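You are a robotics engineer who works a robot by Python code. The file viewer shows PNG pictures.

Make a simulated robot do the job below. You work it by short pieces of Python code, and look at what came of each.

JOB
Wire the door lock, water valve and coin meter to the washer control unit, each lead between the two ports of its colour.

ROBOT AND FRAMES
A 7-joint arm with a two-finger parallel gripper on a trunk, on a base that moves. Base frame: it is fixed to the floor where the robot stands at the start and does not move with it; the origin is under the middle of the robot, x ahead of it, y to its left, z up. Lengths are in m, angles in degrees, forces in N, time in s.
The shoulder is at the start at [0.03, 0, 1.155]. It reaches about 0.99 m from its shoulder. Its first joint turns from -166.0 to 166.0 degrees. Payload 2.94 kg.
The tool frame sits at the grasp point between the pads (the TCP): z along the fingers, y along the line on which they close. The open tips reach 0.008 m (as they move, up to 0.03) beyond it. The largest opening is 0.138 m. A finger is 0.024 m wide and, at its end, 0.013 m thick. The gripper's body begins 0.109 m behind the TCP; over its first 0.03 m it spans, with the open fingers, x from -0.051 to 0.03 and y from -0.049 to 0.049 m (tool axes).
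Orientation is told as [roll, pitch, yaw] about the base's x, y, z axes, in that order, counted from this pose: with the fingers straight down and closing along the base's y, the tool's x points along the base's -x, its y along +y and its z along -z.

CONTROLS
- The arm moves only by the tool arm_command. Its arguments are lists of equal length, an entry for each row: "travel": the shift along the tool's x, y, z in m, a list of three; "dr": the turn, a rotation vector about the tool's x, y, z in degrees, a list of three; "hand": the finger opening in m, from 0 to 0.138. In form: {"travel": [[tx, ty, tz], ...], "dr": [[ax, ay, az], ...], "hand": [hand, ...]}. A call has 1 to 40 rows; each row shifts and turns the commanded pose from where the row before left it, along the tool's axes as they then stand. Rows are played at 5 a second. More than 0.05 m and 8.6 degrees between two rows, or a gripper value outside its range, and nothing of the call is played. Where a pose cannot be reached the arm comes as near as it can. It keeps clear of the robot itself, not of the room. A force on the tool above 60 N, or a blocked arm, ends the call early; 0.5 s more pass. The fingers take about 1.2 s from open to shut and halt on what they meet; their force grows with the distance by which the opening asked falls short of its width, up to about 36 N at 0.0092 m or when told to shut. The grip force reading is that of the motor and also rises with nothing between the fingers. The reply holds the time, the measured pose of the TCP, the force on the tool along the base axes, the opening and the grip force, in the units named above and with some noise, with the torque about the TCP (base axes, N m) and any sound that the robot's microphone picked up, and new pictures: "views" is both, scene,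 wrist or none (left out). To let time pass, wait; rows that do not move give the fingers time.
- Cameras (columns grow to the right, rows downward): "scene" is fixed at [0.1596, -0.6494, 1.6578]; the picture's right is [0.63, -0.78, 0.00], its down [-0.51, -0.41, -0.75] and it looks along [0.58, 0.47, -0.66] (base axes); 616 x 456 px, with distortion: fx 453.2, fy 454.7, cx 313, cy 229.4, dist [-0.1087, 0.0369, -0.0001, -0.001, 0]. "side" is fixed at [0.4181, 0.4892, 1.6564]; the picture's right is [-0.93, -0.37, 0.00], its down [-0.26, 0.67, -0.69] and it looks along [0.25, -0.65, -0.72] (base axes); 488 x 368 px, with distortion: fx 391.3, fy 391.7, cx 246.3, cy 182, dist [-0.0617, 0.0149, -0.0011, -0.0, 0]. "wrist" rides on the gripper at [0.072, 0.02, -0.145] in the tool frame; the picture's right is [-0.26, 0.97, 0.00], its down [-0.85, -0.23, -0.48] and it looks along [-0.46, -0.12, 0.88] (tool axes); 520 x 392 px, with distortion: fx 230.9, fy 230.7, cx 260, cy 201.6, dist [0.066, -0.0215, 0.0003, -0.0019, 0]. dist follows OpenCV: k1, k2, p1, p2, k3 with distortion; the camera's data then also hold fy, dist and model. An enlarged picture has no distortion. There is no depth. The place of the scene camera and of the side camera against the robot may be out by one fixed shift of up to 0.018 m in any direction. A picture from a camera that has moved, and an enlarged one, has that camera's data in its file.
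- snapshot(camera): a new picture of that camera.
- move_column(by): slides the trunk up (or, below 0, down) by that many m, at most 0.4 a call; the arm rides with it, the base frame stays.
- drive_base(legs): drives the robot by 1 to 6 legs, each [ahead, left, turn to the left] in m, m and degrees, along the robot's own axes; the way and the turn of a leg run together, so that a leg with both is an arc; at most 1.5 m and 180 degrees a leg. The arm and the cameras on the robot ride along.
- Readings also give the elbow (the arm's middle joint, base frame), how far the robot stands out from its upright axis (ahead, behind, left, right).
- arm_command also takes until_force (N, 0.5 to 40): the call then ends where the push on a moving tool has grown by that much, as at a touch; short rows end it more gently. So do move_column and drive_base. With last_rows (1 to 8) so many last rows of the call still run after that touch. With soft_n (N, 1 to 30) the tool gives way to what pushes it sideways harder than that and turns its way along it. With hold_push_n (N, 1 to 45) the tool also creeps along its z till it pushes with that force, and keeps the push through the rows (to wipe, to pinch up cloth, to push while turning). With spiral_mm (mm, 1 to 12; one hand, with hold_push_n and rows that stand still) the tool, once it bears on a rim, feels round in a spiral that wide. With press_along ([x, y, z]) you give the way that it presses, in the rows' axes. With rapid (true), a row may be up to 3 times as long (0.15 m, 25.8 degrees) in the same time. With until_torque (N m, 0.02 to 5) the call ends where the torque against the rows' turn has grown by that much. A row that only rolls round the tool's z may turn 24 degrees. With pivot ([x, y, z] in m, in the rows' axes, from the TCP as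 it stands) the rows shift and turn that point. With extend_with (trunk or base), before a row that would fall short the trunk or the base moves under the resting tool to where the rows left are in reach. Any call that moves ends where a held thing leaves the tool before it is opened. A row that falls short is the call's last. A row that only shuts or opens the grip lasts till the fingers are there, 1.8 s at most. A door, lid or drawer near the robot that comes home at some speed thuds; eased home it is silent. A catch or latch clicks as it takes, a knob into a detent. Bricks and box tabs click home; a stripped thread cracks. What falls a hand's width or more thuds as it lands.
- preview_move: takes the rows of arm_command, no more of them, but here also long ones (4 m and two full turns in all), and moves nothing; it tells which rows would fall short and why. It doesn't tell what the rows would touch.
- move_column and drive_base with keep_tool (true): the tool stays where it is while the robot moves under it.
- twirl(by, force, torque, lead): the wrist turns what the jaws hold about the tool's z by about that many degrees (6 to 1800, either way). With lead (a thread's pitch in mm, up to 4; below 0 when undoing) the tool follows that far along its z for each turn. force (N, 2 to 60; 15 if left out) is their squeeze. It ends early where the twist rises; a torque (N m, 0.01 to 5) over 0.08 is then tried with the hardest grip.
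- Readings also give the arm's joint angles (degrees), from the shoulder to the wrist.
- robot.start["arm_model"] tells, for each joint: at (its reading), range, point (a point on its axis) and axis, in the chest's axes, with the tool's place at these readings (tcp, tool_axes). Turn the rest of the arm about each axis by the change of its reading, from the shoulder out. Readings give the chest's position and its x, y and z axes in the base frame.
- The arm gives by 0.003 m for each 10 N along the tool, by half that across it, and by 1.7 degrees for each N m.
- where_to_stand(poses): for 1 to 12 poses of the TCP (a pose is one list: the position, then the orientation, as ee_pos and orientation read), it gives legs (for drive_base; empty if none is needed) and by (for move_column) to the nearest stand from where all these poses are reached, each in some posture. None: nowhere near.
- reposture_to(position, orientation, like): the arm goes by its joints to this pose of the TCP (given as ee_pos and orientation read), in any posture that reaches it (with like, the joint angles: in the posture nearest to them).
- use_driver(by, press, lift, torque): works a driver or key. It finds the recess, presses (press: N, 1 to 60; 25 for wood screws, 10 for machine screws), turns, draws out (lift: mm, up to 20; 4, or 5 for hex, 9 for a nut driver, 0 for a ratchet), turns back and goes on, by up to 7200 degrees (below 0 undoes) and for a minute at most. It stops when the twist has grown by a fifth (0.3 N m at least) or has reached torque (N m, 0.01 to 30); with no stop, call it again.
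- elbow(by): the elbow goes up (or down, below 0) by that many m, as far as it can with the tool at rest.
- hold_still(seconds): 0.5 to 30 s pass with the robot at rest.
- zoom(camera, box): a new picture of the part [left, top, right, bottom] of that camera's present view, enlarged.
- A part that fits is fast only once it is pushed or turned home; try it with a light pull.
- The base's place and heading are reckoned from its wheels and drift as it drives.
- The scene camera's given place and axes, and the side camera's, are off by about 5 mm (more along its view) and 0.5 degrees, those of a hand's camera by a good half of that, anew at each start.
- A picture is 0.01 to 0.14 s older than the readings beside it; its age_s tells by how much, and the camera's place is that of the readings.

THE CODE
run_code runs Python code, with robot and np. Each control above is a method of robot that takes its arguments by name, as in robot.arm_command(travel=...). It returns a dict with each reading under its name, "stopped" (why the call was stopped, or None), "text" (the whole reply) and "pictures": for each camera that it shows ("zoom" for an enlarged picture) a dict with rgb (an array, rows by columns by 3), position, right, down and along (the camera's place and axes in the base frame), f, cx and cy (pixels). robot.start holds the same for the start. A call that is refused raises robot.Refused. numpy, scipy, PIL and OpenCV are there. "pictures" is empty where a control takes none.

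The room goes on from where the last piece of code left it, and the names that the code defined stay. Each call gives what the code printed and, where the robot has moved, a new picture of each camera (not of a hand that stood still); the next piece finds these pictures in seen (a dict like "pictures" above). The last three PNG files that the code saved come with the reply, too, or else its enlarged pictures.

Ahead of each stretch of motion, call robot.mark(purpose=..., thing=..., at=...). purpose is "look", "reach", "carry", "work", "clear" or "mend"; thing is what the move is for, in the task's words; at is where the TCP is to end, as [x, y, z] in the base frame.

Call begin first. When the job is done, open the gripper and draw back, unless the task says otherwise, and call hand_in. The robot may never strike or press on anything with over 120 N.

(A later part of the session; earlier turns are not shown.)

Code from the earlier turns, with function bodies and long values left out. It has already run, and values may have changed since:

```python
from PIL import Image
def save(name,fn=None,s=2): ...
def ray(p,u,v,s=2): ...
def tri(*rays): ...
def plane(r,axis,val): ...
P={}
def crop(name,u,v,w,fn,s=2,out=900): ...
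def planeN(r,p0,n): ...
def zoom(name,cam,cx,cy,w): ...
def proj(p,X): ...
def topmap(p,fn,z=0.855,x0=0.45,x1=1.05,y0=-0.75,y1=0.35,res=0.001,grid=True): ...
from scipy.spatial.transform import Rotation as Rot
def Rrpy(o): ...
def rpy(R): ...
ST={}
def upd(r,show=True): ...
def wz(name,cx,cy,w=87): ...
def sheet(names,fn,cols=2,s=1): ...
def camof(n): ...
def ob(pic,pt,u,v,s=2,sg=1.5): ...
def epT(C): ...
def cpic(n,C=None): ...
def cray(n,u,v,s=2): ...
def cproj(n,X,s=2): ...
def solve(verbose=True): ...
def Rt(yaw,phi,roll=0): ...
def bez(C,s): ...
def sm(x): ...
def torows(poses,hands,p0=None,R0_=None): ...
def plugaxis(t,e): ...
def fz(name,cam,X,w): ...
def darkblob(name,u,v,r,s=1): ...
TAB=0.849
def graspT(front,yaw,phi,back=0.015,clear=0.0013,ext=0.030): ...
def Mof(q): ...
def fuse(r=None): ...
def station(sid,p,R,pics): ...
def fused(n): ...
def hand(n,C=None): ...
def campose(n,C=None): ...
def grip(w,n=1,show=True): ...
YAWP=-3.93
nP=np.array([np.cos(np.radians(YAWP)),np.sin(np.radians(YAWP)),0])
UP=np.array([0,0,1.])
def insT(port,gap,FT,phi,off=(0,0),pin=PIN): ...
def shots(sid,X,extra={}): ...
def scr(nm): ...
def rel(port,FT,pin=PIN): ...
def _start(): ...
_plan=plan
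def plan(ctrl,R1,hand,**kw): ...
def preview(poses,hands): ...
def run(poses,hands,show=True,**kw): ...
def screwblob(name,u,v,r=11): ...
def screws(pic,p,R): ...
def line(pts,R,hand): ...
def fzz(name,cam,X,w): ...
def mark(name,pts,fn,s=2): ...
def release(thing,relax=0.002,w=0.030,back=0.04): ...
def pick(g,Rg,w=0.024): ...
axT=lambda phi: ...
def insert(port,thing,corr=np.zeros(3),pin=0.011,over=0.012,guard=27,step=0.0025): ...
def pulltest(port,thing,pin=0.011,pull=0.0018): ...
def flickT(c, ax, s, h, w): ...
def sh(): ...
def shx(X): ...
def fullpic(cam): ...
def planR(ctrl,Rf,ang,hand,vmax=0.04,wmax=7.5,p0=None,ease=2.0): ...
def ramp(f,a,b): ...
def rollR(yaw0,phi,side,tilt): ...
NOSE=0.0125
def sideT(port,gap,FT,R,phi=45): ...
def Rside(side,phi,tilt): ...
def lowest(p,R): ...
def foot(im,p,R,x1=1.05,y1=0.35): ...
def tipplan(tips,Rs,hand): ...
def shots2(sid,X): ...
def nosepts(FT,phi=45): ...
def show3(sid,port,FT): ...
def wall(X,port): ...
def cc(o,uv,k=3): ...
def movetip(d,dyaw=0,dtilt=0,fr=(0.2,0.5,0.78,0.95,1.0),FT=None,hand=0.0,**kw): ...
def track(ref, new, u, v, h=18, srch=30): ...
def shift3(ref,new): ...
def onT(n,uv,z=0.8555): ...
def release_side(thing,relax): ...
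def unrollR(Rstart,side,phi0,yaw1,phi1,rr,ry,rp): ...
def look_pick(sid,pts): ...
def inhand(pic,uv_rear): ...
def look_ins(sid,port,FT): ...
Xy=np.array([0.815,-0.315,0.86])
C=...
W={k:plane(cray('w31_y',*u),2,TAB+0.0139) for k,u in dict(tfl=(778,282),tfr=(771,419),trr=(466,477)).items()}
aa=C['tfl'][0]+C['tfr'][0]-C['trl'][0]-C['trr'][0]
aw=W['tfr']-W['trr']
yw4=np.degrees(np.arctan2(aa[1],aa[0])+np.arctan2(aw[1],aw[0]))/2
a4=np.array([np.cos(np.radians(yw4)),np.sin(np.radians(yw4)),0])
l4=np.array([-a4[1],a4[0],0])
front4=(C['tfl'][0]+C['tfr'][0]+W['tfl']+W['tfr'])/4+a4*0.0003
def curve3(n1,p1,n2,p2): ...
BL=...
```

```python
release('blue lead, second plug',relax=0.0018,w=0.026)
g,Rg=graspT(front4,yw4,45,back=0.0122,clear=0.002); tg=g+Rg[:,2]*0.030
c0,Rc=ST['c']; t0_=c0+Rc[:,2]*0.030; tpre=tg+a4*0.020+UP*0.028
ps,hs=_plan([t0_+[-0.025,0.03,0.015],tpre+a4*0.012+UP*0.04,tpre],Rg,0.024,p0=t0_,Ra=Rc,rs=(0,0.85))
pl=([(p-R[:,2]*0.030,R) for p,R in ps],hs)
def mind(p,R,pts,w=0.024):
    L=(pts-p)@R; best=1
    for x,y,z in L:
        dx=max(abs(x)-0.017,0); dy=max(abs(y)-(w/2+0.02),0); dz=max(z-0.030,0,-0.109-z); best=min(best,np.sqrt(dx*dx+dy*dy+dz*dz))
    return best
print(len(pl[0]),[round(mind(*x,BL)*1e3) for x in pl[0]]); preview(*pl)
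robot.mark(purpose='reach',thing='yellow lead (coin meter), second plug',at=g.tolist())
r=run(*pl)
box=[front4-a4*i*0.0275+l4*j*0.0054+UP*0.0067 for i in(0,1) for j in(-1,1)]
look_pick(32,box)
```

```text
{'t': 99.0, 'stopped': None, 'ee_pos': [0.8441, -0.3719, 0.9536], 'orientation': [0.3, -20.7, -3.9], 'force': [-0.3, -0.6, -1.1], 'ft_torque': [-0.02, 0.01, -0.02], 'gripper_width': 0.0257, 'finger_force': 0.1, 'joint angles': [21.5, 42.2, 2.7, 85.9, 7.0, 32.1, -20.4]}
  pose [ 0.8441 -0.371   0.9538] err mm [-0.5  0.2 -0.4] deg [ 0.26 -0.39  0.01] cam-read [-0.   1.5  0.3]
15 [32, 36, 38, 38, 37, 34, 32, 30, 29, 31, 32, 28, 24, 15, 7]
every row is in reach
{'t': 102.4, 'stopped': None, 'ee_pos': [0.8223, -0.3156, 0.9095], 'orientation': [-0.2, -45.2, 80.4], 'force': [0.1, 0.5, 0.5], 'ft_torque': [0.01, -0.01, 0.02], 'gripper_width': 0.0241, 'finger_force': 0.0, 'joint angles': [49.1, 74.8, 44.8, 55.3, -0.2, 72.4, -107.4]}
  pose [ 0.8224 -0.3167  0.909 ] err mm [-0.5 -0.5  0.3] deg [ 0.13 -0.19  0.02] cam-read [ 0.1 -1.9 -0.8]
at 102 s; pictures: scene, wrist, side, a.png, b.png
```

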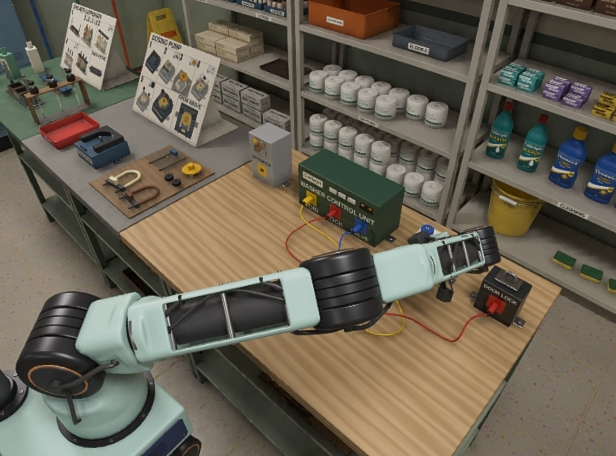

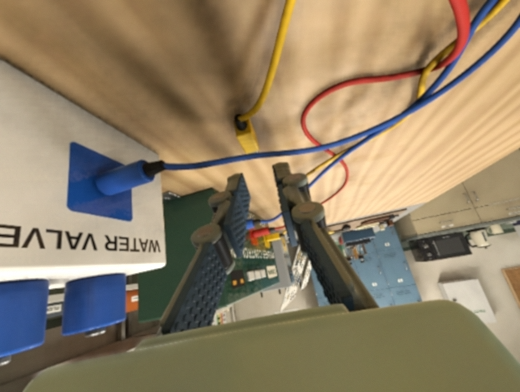

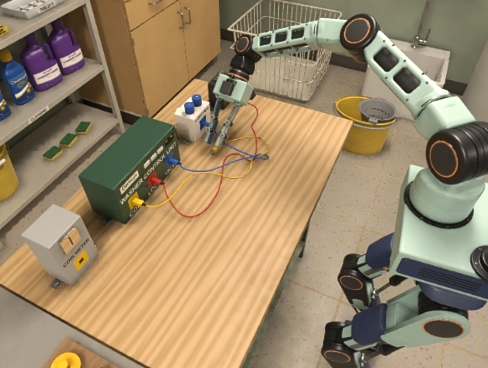

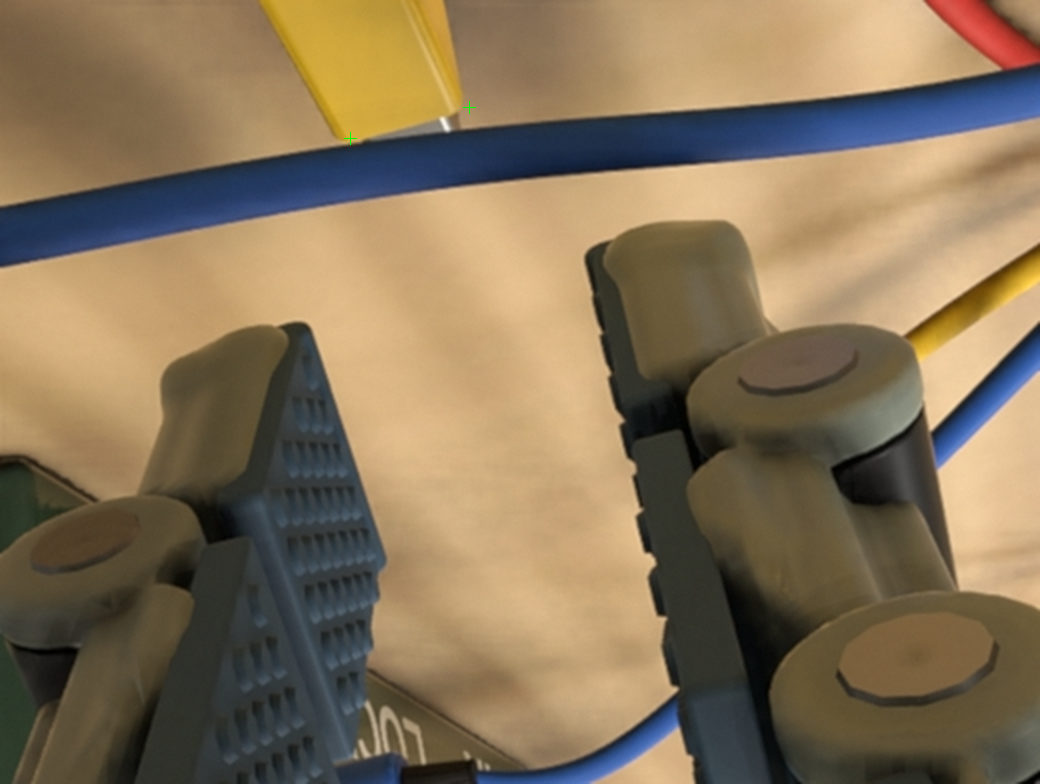

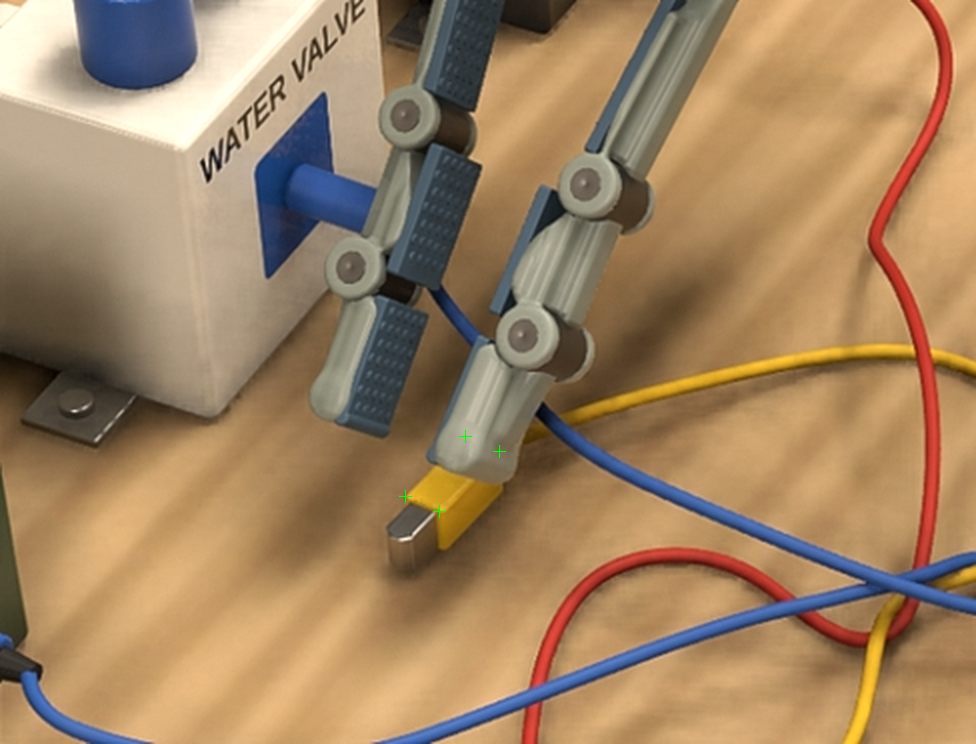

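```python
seq=[(19,22),(16,13),(11,6),(5.5,2),(1.5,0.4),(0,0)]
r=run(*line([g+a4*x*1e-3+UP*h*1e-3 for x,h in seq],Rg,0.023))
wz('w33_p',262,170,130); fz('sd_g33','side',front4+[0,-0.02,0.02],82); station(33,ST['p'],ST['R'],['w33_p','sd_g33'])
pads=[ST['p']+ST['R']@np.array([x,y,0.0298]) for x in(-.012,.012) for y in(-0.0115,0.0115)]
mark('w33_p',box+pads,'a.png');mark('sd_g33',box+pads,'b.png'); print(ST['R'].T@(front4-ST['p']))
```

```text
{'t': 103.8, 'stopped': None, 'ee_pos': [0.8207, -0.3367, 0.8819], 'orientation': [-0.2, -45.2, 80.3], 'force': [0.1, -0.3, 0.2], 'ft_torque': [0.01, 0.05, 0.02], 'gripper_width': 0.0236, 'finger_force': 0.0, 'joint angles': [48.7, 78.6, 43.7, 50.5, -0.9, 74.1, -109.7]}
  pose [ 0.8206 -0.3359  0.8822] err mm [1.2 0.  1.5] deg [ 0.08 -0.12 -0.01] cam-read [-0.1  1.4  0.5]
[-0.00501931  0.00125456  0.04186662]
at 104 s; pictures: scene, wrist, side, a.png, b.png
```

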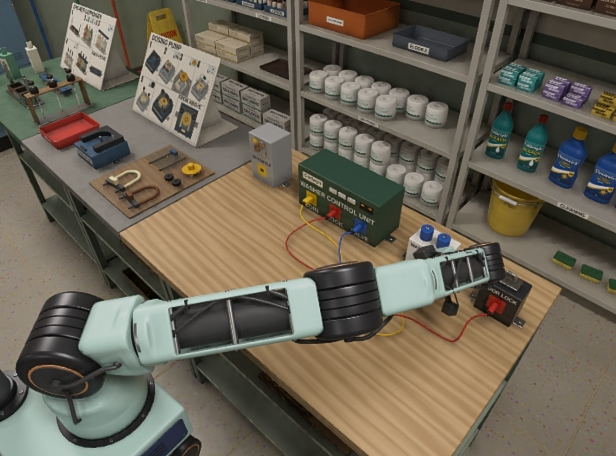

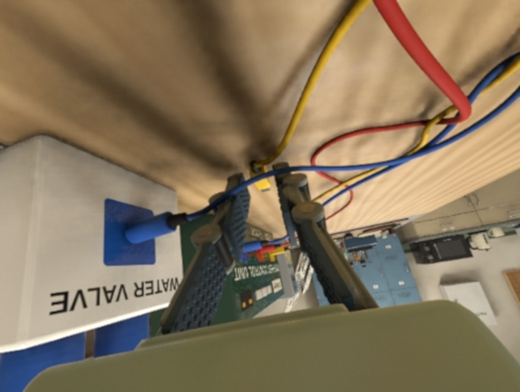

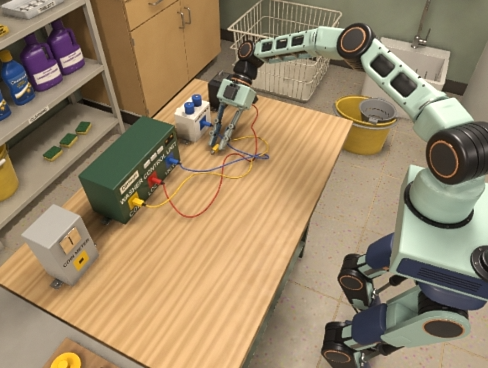

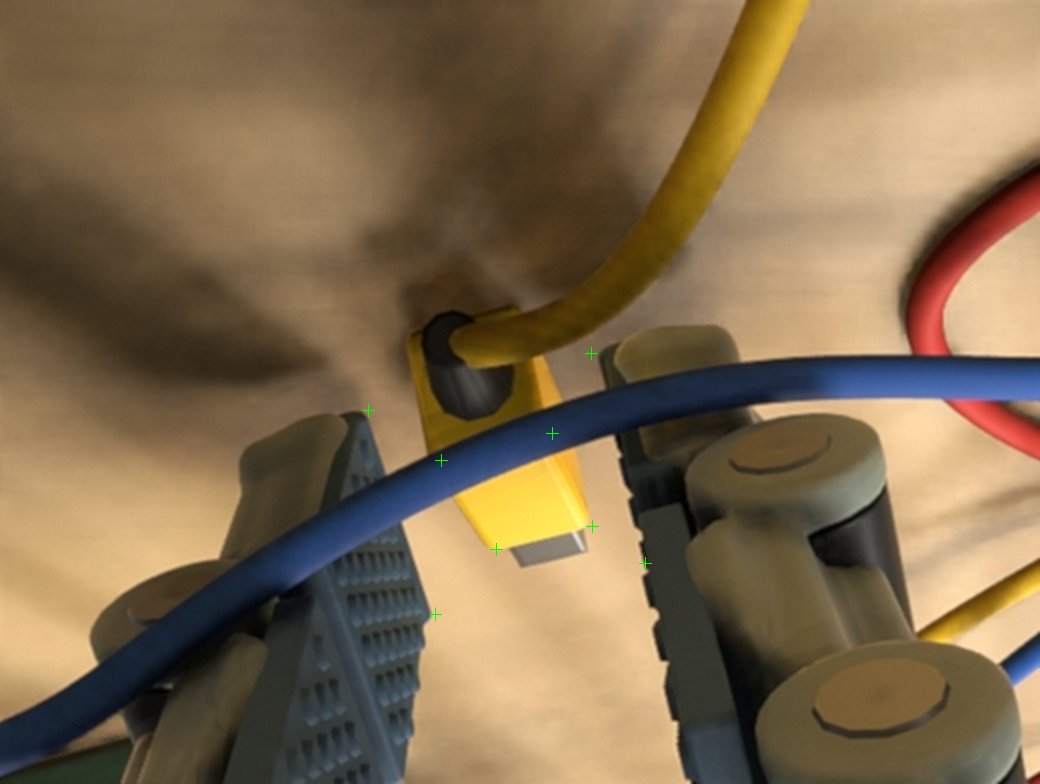

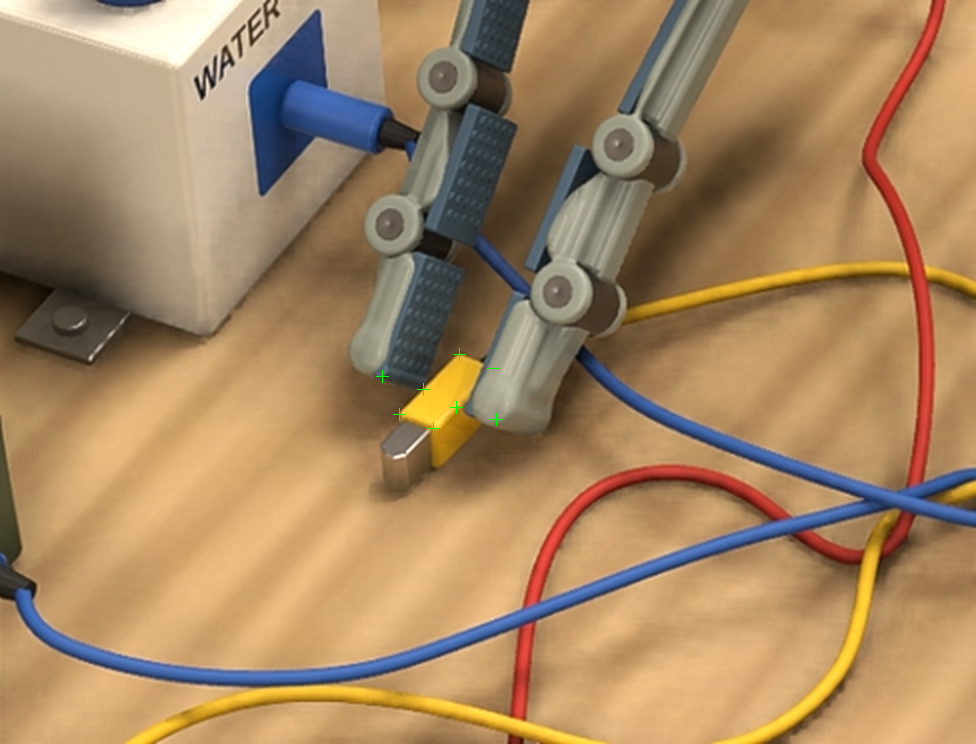

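```python
c0,Rc=ST['c']; c1=c0+l4*0.001-UP*0.0012
r=run([(c1,Rc)]*3,[0.019,0.0,0.0])
wz('w34_p',262,180,90); fz('sd_g34','side',front4+[0,-0.02,0.02],82); station(34,ST['p'],ST['R'],['w34_p','sd_g34']); save('w34_p','a.png');save('sd_g34','b.png')
FTy=ST['R'].T@(front4-ST['p']); print(FTy); FTy[1]=0
Rs_=Rside(-1,45,3.5); q=sideT('coin',0.014,FTy,Rs_); qh=q+UP*0.025; c0=ST['c'][0]
def rollR2(yaw0,phi,side,tilt,ry,rr):
    Rend=Rside(side,phi,tilt); Rz=Rside(side,phi,0); tv=Rot.from_matrix(Rz.T@Rend).as_rotvec()
    def f(s):
        y=yaw0+(YAWP-yaw0)*ramp(s,*ry); w=ramp(s,*rr); a=np.array([np.cos(np.radians(y)),np.sin(np.radians(y)),0])
        return Rot.from_rotvec(a*np.radians(-90*side*w)).as_matrix()@Rt(y,phi)@Rot.from_rotvec(tv*w).as_matrix()
    return f
cands={}
for nm,(ry,rr) in dict(A=((0.2,0.85),(0.25,0.92)),B=((0.15,0.6),(0.4,0.92)),C=((0.35,0.92),(0.2,0.8))).items():
    pl=planR([c0+a4*0.05+UP*0.07,[0.82,-0.15,0.99],qh+[-0.04,-0.06,0.05],qh],rollR2(yw4,45,-1,3.5,ry,rr),None,0.0,vmax=0.026,wmax=6); cands[nm]=pl
    seq=pl[0]+[(q,Rs_),(q+nP*0.04,Rs_)]
    print(nm,len(pl[0]),robot.preview_move(**torows(seq,[0.0]*len(seq),*ST['c']))['text'])
for p,R in cands['A'][0]: print((p+R@FTy).round(3),(p-R[:,2]*0.14).round(3),round(lowest(p,R),3))
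```

```text
{'t': 104.9, 'stopped': None, 'ee_pos': [0.8199, -0.3362, 0.8818], 'orientation': [-0.3, -45.1, 80.4], 'force': [0.1, 0.2, 0.0], 'ft_torque': [-0.04, -0.04, 0.01], 'gripper_width': 0.0123, 'finger_force': 35.8, 'joint angles': [49.0, 78.5, 43.7, 51.1, -1.0, 73.7, -109.9]}
  pose [ 0.8197 -0.3359  0.8814] err mm [ 1.2 -0.1  1.9] deg [ 0.03 -0.25  0.02] cam-read [-0.4  0.6 -0.7]
  >> ['mean force: [-0.18, -0.11, 0.82]']
[-0.00573125  0.00033202  0.04138742]
A 30 every row is in reach
B 33 every row is in reach
C 31 every row is in reach
[ 0.825 -0.299  0.859] [ 0.802 -0.429  0.984] 0.091
[ 0.826 -0.286  0.873] [ 0.803 -0.416  0.998] 0.105
[ 0.827 -0.266  0.889] [ 0.805 -0.396  1.013] 0.121
[ 0.828 -0.244  0.902] [ 0.806 -0.374  1.026] 0.134
[ 0.829 -0.22   0.912] [ 0.806 -0.351  1.036] 0.144
[ 0.831 -0.196  0.92 ] [ 0.802 -0.325  1.044] 0.152
[ 0.833 -0.173  0.926] [ 0.799 -0.301  1.05 ] 0.156
[ 0.835 -0.153  0.93 ] [ 0.798 -0.281  1.054] 0.156
[ 0.836 -0.135  0.933] [ 0.797 -0.263  1.056] 0.156
[ 0.838 -0.119  0.936] [ 0.795 -0.248  1.057] 0.154
[ 0.839 -0.104  0.938] [ 0.794 -0.233  1.057] 0.152
[ 0.841 -0.089  0.94 ] [ 0.792 -0.22   1.056] 0.149
[ 0.843 -0.075  0.942] [ 0.79  -0.207  1.054] 0.145
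[ 0.845 -0.061  0.943] [ 0.788 -0.195  1.052] 0.141
[ 0.847 -0.048  0.944] [ 0.785 -0.182  1.049] 0.136
[ 0.849 -0.034  0.946] [ 0.781 -0.17   1.045] 0.132
[ 0.852 -0.021  0.947] [ 0.778 -0.157  1.04 ] 0.127
[ 0.854 -0.007  0.948] [ 0.774 -0.144  1.035] 0.121
[0.857 0.006 0.948] [ 0.769 -0.131  1.03 ] 0.115
[0.86  0.019 0.949] [ 0.765 -0.116  1.023] 0.109
[0.863 0.033 0.949] [ 0.76  -0.1    1.016] 0.103
[0.866 0.047 0.95 ] [ 0.755 -0.084  1.008] 0.096
[0.87  0.062 0.949] [ 0.751 -0.065  1.   ] 0.089
[0.874 0.078 0.949] [ 0.747 -0.045  0.99 ] 0.082
[0.878 0.096 0.947] [ 0.744 -0.021  0.979] 0.073
[0.883 0.118 0.945] [0.743 0.005 0.967] 0.063
[0.889 0.142 0.94 ] [0.749 0.028 0.953] 0.052
[0.896 0.165 0.931] [0.755 0.051 0.942] 0.042
[0.903 0.181 0.922] [0.762 0.066 0.934] 0.034
[0.905 0.185 0.919] [0.765 0.071 0.93 ] 0.03
at 105 s; pictures: scene, wrist, side, a.png, b.png
```

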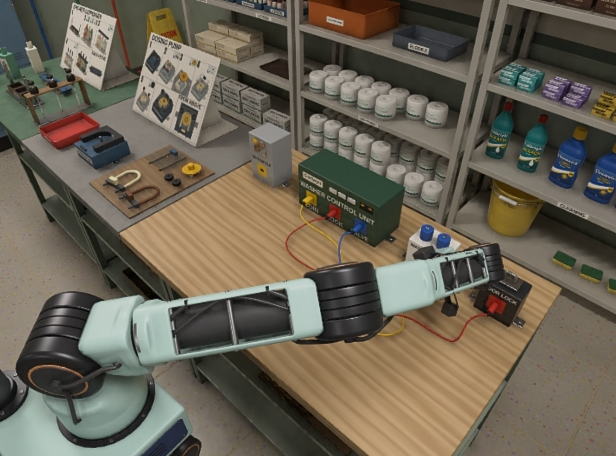

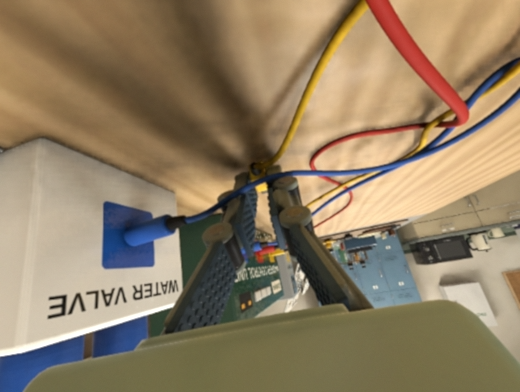

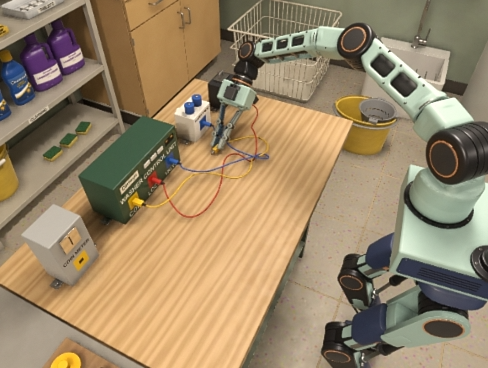

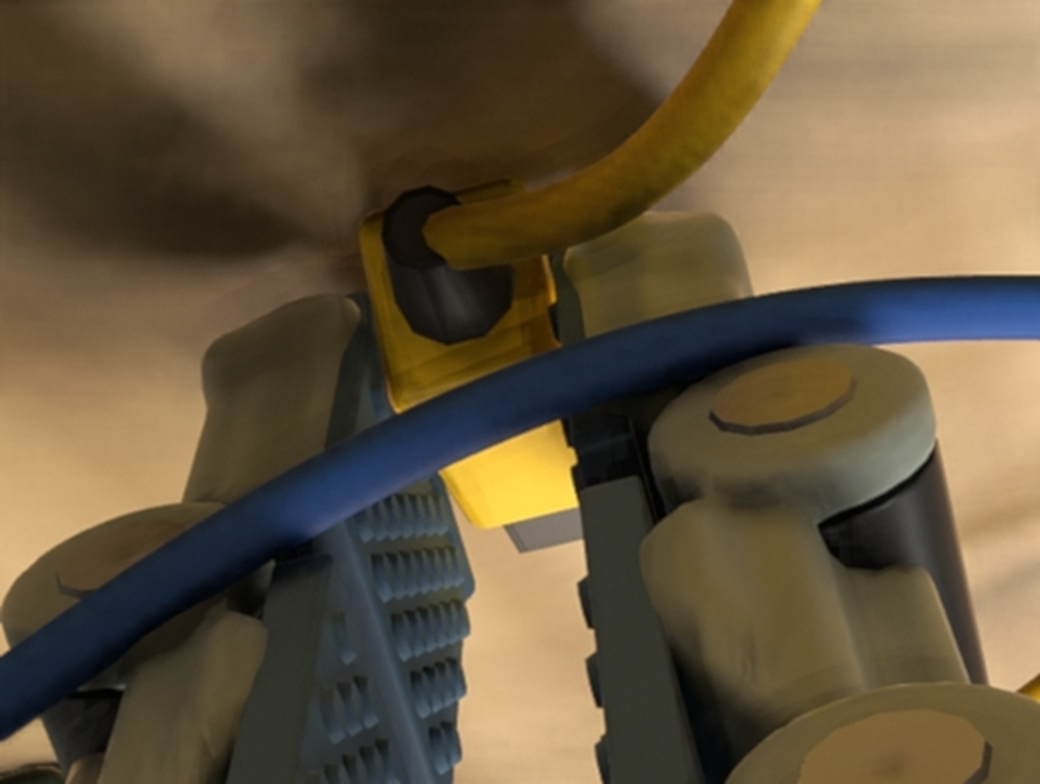

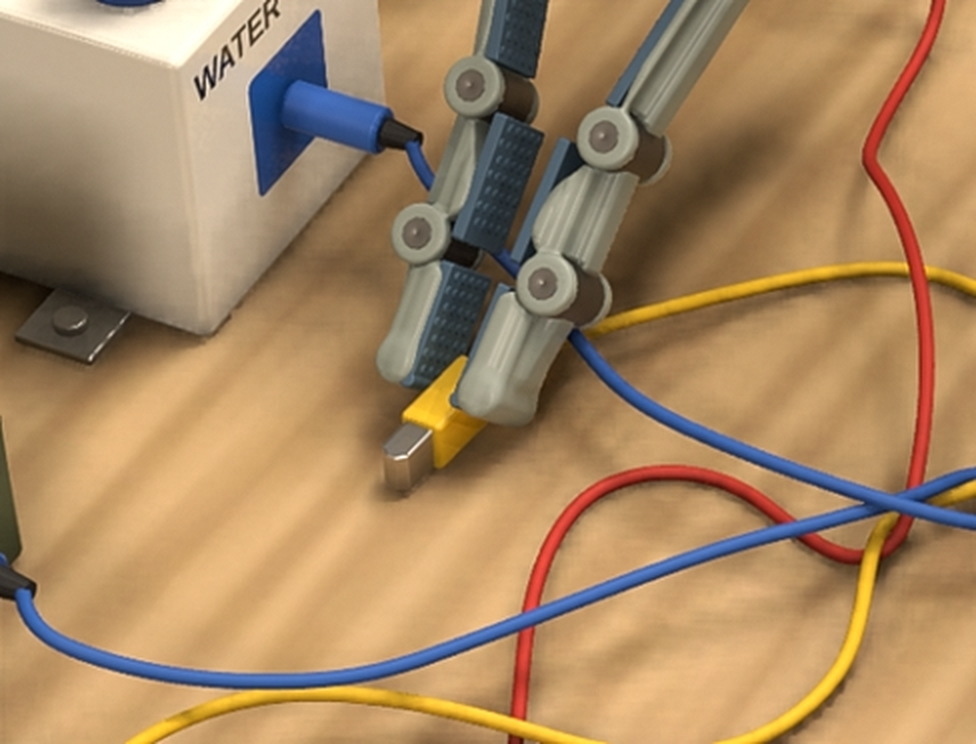

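```python
import inspect
r=robot.snapshot(camera='scene'); Image.fromarray(r['pictures']['scene']['rgb']).resize((1232,912),Image.BICUBIC).save('a.png')
r=robot.snapshot(camera='side'); Image.fromarray(r['pictures']['side']['rgb']).resize((976,736),Image.BICUBIC).save('b.png')
topmap(fullpic('scene'),'c.png',z=0.851)
print(r['text'])
```

```text
taken
at 105 s; pictures: a.png, b.png, c.png
```

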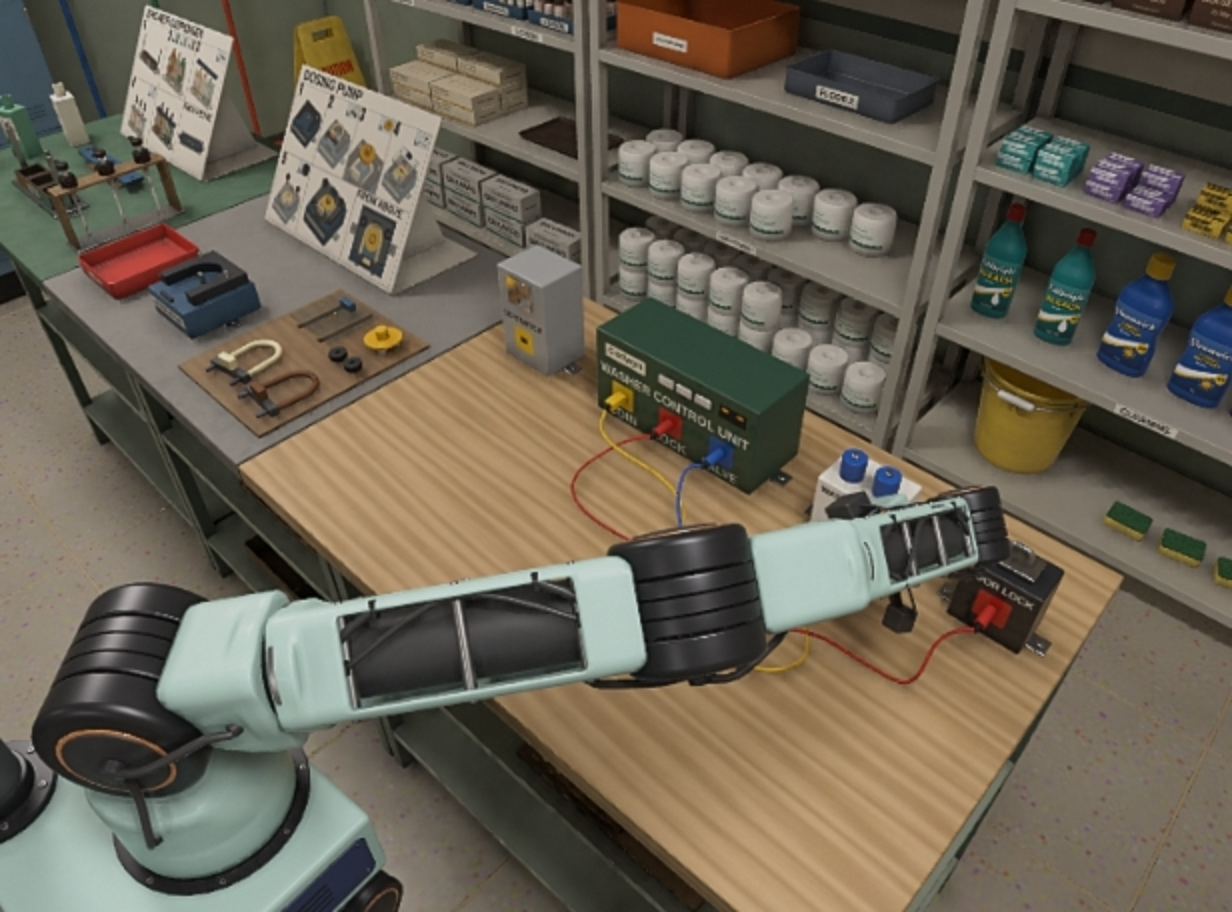

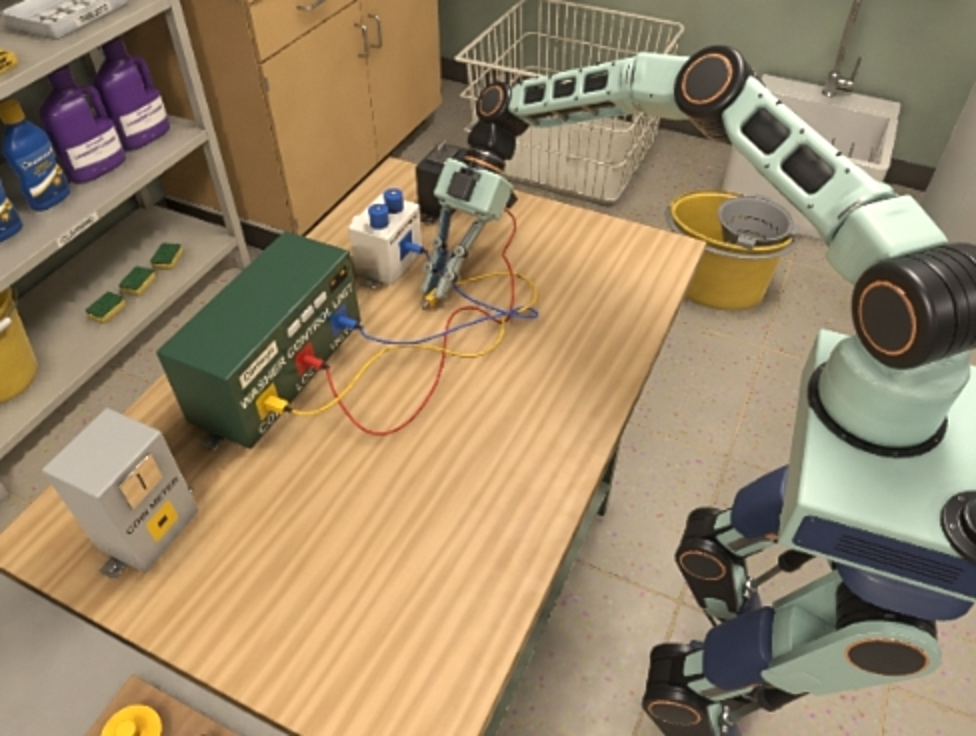

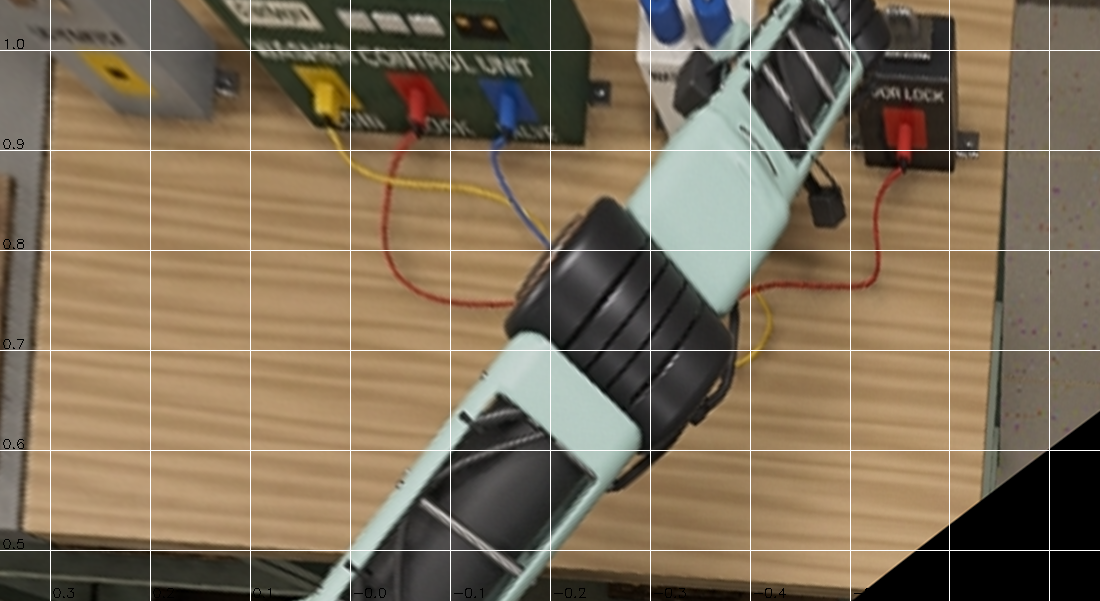

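```python
r=robot.zoom(camera='side',box=[165,105,285,195]); im=Image.fromarray(r['pictures']['zoom']['rgb']); im.resize((im.width*2,im.height*2),Image.BICUBIC).save('a.png')
r=robot.zoom(camera='side',box=[110,100,290,235]); im=Image.fromarray(r['pictures']['zoom']['rgb']); im.resize((im.width*2,im.height*2),Image.BICUBIC).save('b.png')
r=robot.snapshot(camera='wrist'); im=Image.fromarray(r['pictures']['wrist']['rgb']); im.resize((im.width*2,im.height*2),Image.BICUBIC).save('c.png')
```

```text
at 105 s; pictures: a.png, b.png, c.png
```

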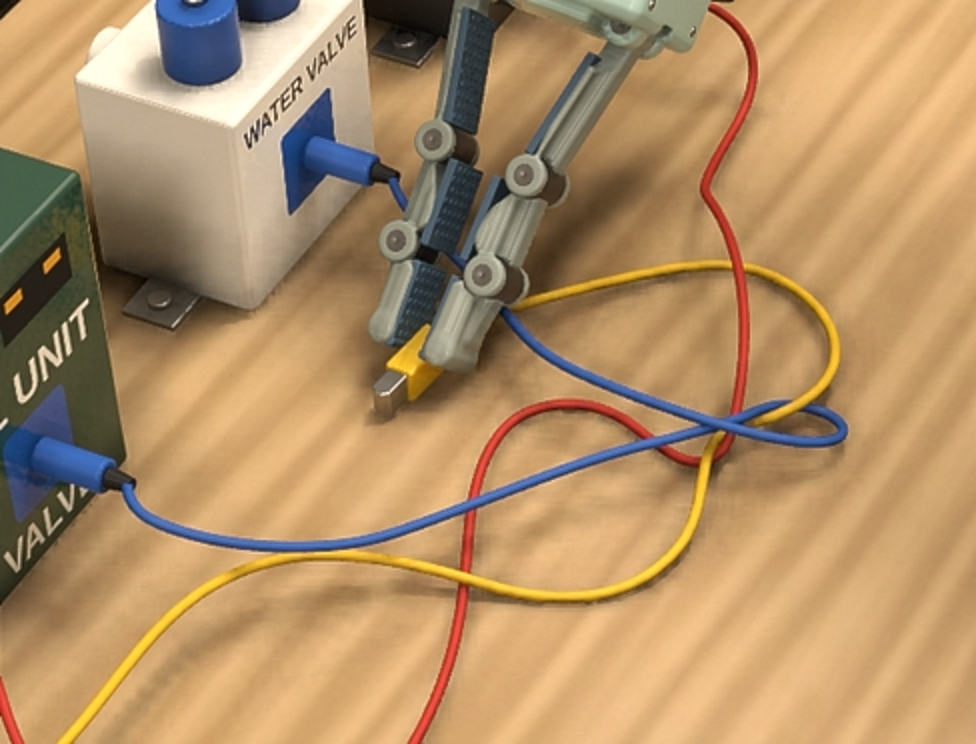

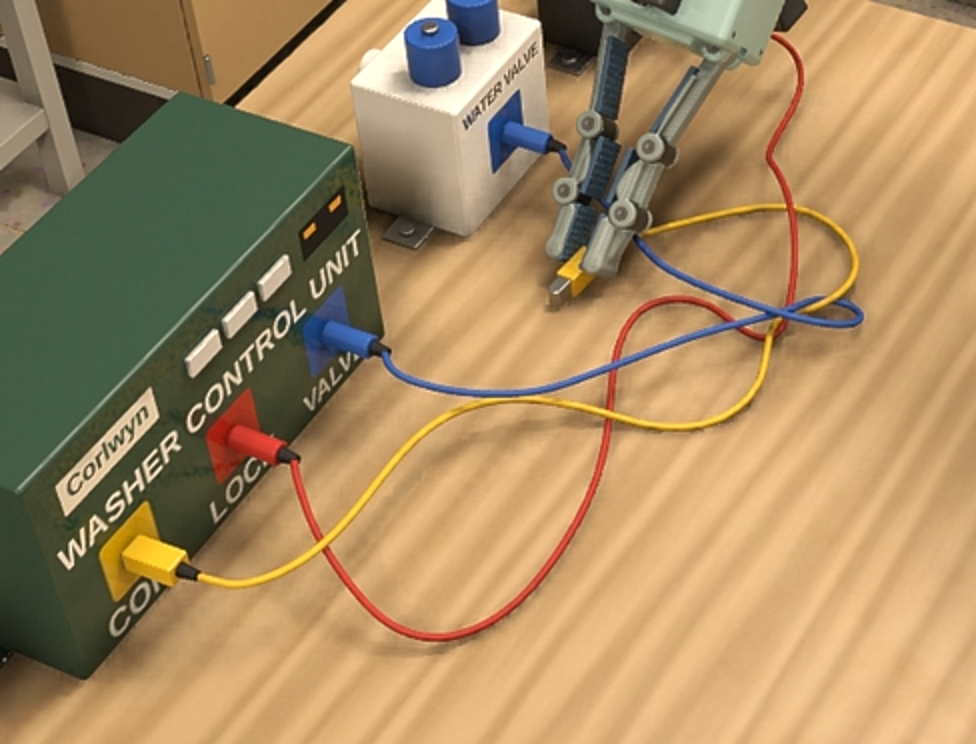

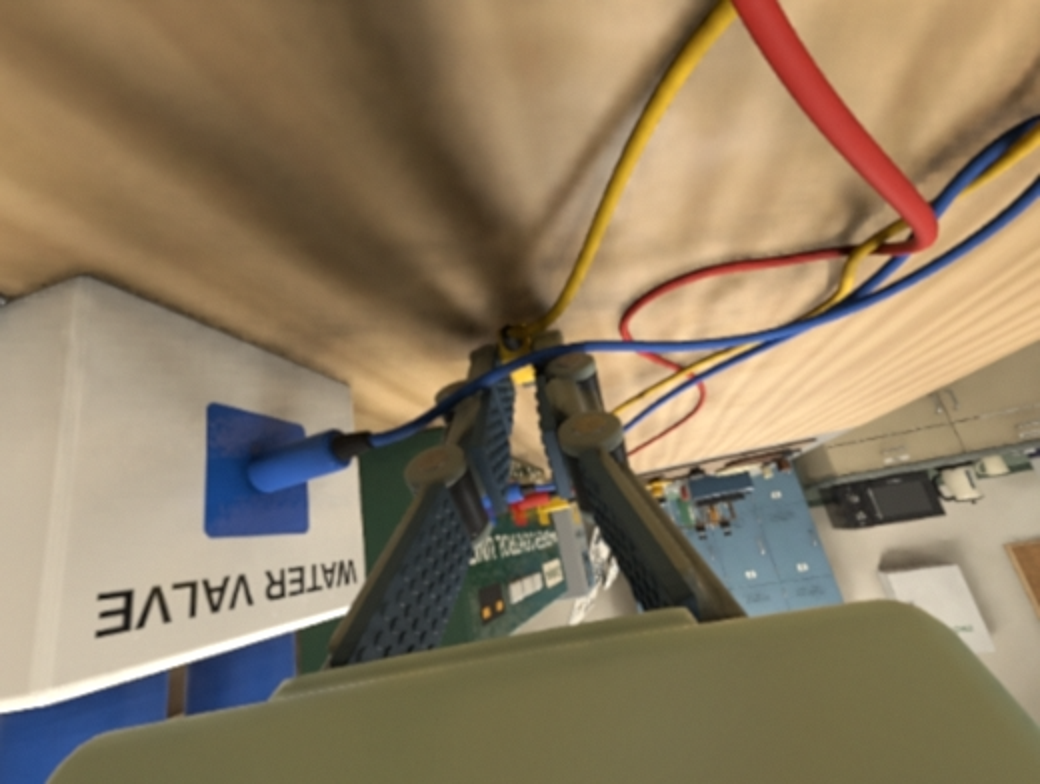

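```python
pl=cands['A']
robot.mark(purpose='carry',thing='yellow lead plug to the coin meter',at=pl[0][-1][0].tolist())
r=run(pl[0][:23],pl[1][:23])
print(r['text'])
r=robot.zoom(camera='side',box=[70,100,290,265]); im=Image.fromarray(r['pictures']['zoom']['rgb']); im.resize((im.width*2,im.height*2),Image.BICUBIC).save('b.png')
r=robot.zoom(camera='scene',box=[230,130,560,380]); im=Image.fromarray(r['pictures']['zoom']['rgb']); im.resize((im.width*2,im.height*2),Image.BICUBIC).save('a.png')
```

```text
{'t': 110.0, 'stopped': None, 'ee_pos': [0.8385, 0.0355, 0.9603], 'orientation': [73.5, -14.2, -37.0], 'force': [0.5, -0.2, 0.7], 'ft_torque': [-0.03, 0.01, -0.01], 'gripper_width': 0.0123, 'finger_force': 36.1, 'joint angles': [53.5, 101.8, 80.4, 109.6, 36.1, -14.5, -63.5]}
  pose [0.8367 0.0346 0.9591] err mm [-2.4 -1.3 -0.8] deg [ 0.32 -0.48  0.18] cam-read [-3.  -1.5 -2. ]
t: 110.0
ee_pos: [0.8385, 0.0355, 0.9603]
orientation: [73.5, -14.2, -37.0]
force: [0.5, -0.2, 0.7]
ft_torque: [-0.03, 0.01, -0.01]
gripper_width: 0.0123
finger_force: 36.1
joint angles: [53.5, 101.8, 80.4, 109.6, 36.1, -14.5, -63.5]
elbow: [0.4578, -0.4423, 1.0734]
joints allow a turn about the tool's z of: [270.0, -340.0]
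trunk travel left (down, up): [-0.373, 0.081]
robot x, y, heading: [0.1823, -0.1798, 0.7]
stands out: [0.681, 0.283, 0.283, 0.328]
chest position: [0.1869, -0.182, 1.1537]
chest axes: [[0.9999, 0.0117, 0.0001], [-0.0117, 0.9999, 0.0002], [-0.0001, -0.0002, 1.0]]
at 110 s; pictures: scene, wrist, side, b.png, a.png
```

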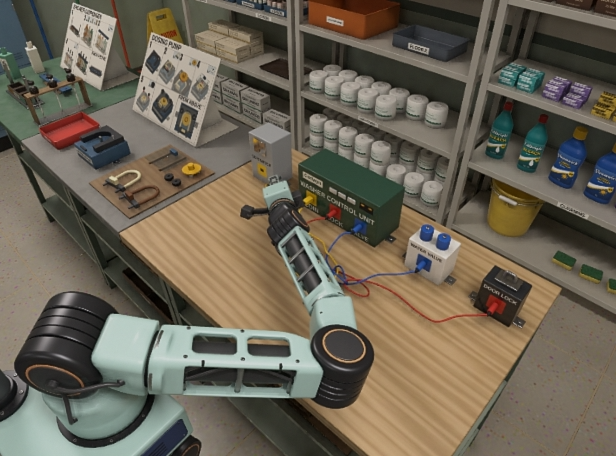

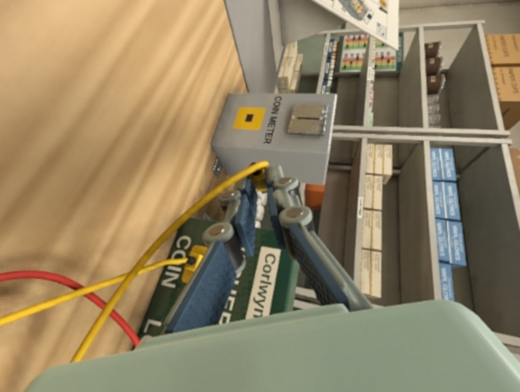

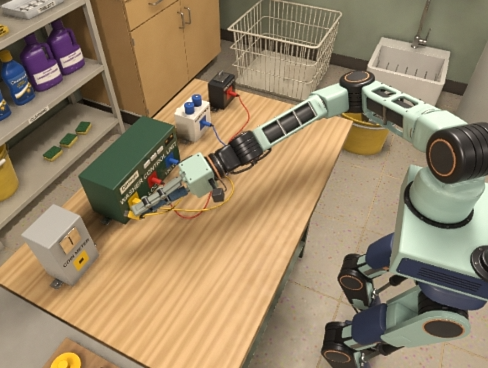

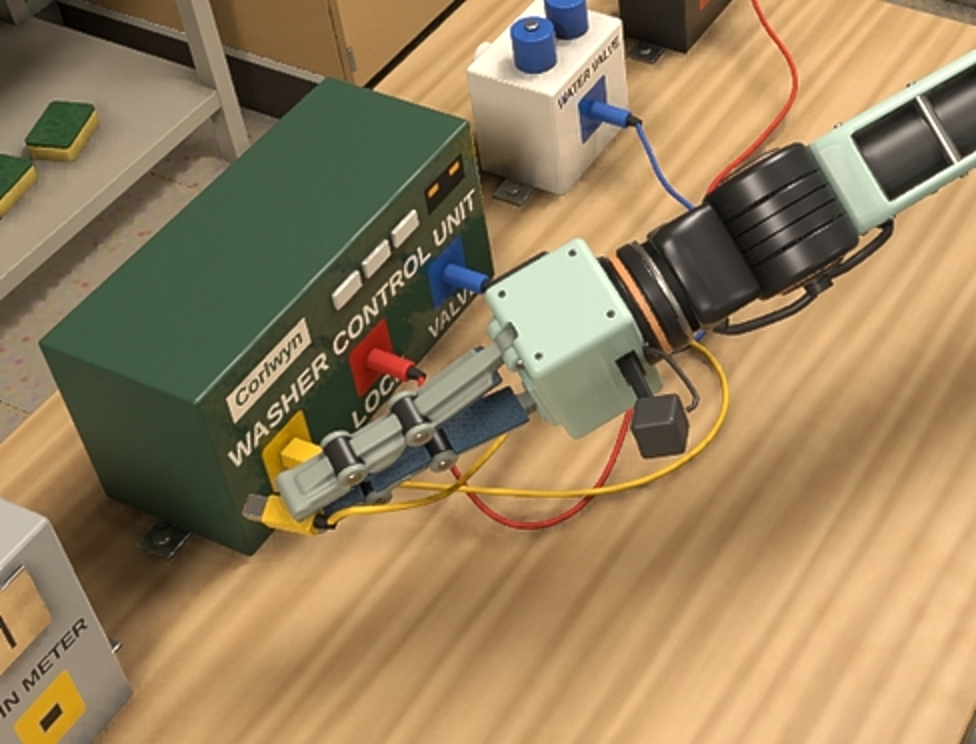

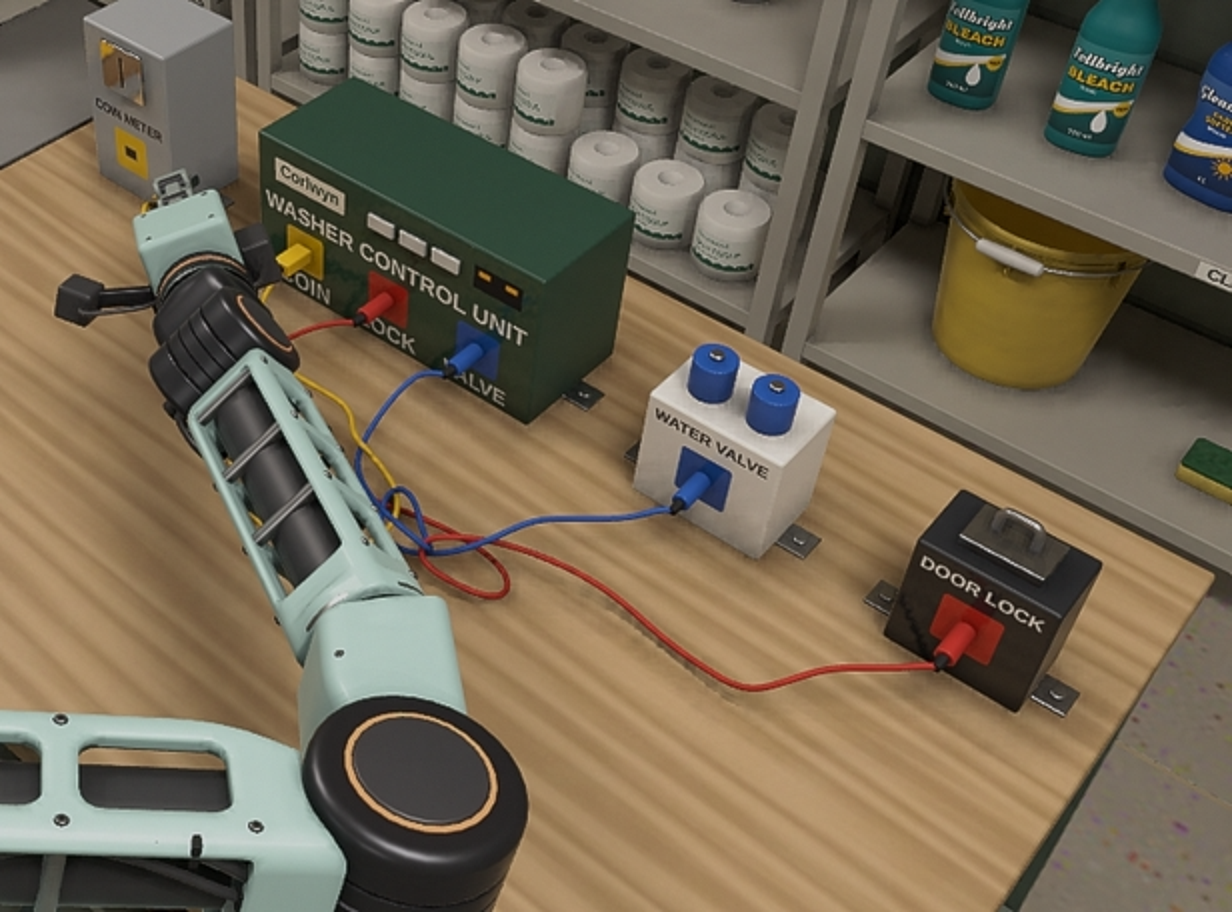

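```python
poses=pl[0][23:]
# ease in from rest
c0=ST['c']
mid=((c0[0]*0.55+poses[0][0]*0.45),(Rot.from_matrix(c0[1])*Rot.from_rotvec(Rot.from_matrix(c0[1].T@poses[0][1]).as_rotvec()*0.45)).as_matrix())
poses=[mid]+list(poses)
robot.mark(purpose='carry',thing='yellow lead plug to the coin meter',at=poses[-1][0].tolist())
r=run(poses,[0.0]*len(poses))
shots2(35,P['coin']+[-0.04,-0.02,0.02]); show3(35,'coin',FTy)
print(wall(ST['p']+ST['R']@(FTy+axT(45)*NOSE),'coin'))
```

```text
{'t': 112.2, 'stopped': None, 'ee_pos': [0.8672, 0.1635, 0.9242], 'orientation': [86.8, 0.0, -48.7], 'force': [-0.7, -0.8, 0.1], 'ft_torque': [-0.05, 0.0, -0.01], 'gripper_width': 0.0123, 'finger_force': 35.6, 'joint angles': [33.4, 118.0, 82.2, 96.8, -29.1, -25.5, 1.9]}
  pose [0.8671 0.1634 0.9239] err mm [-3.4  0.8  2.3] deg [ 0.2  -0.19  0.22] cam-read [-0.1 -0.2 -0.6]
[-17.50456676   0.73482022  27.55271604]
at 112 s; pictures: scene, wrist, side, a.png, b.png, c.png
```

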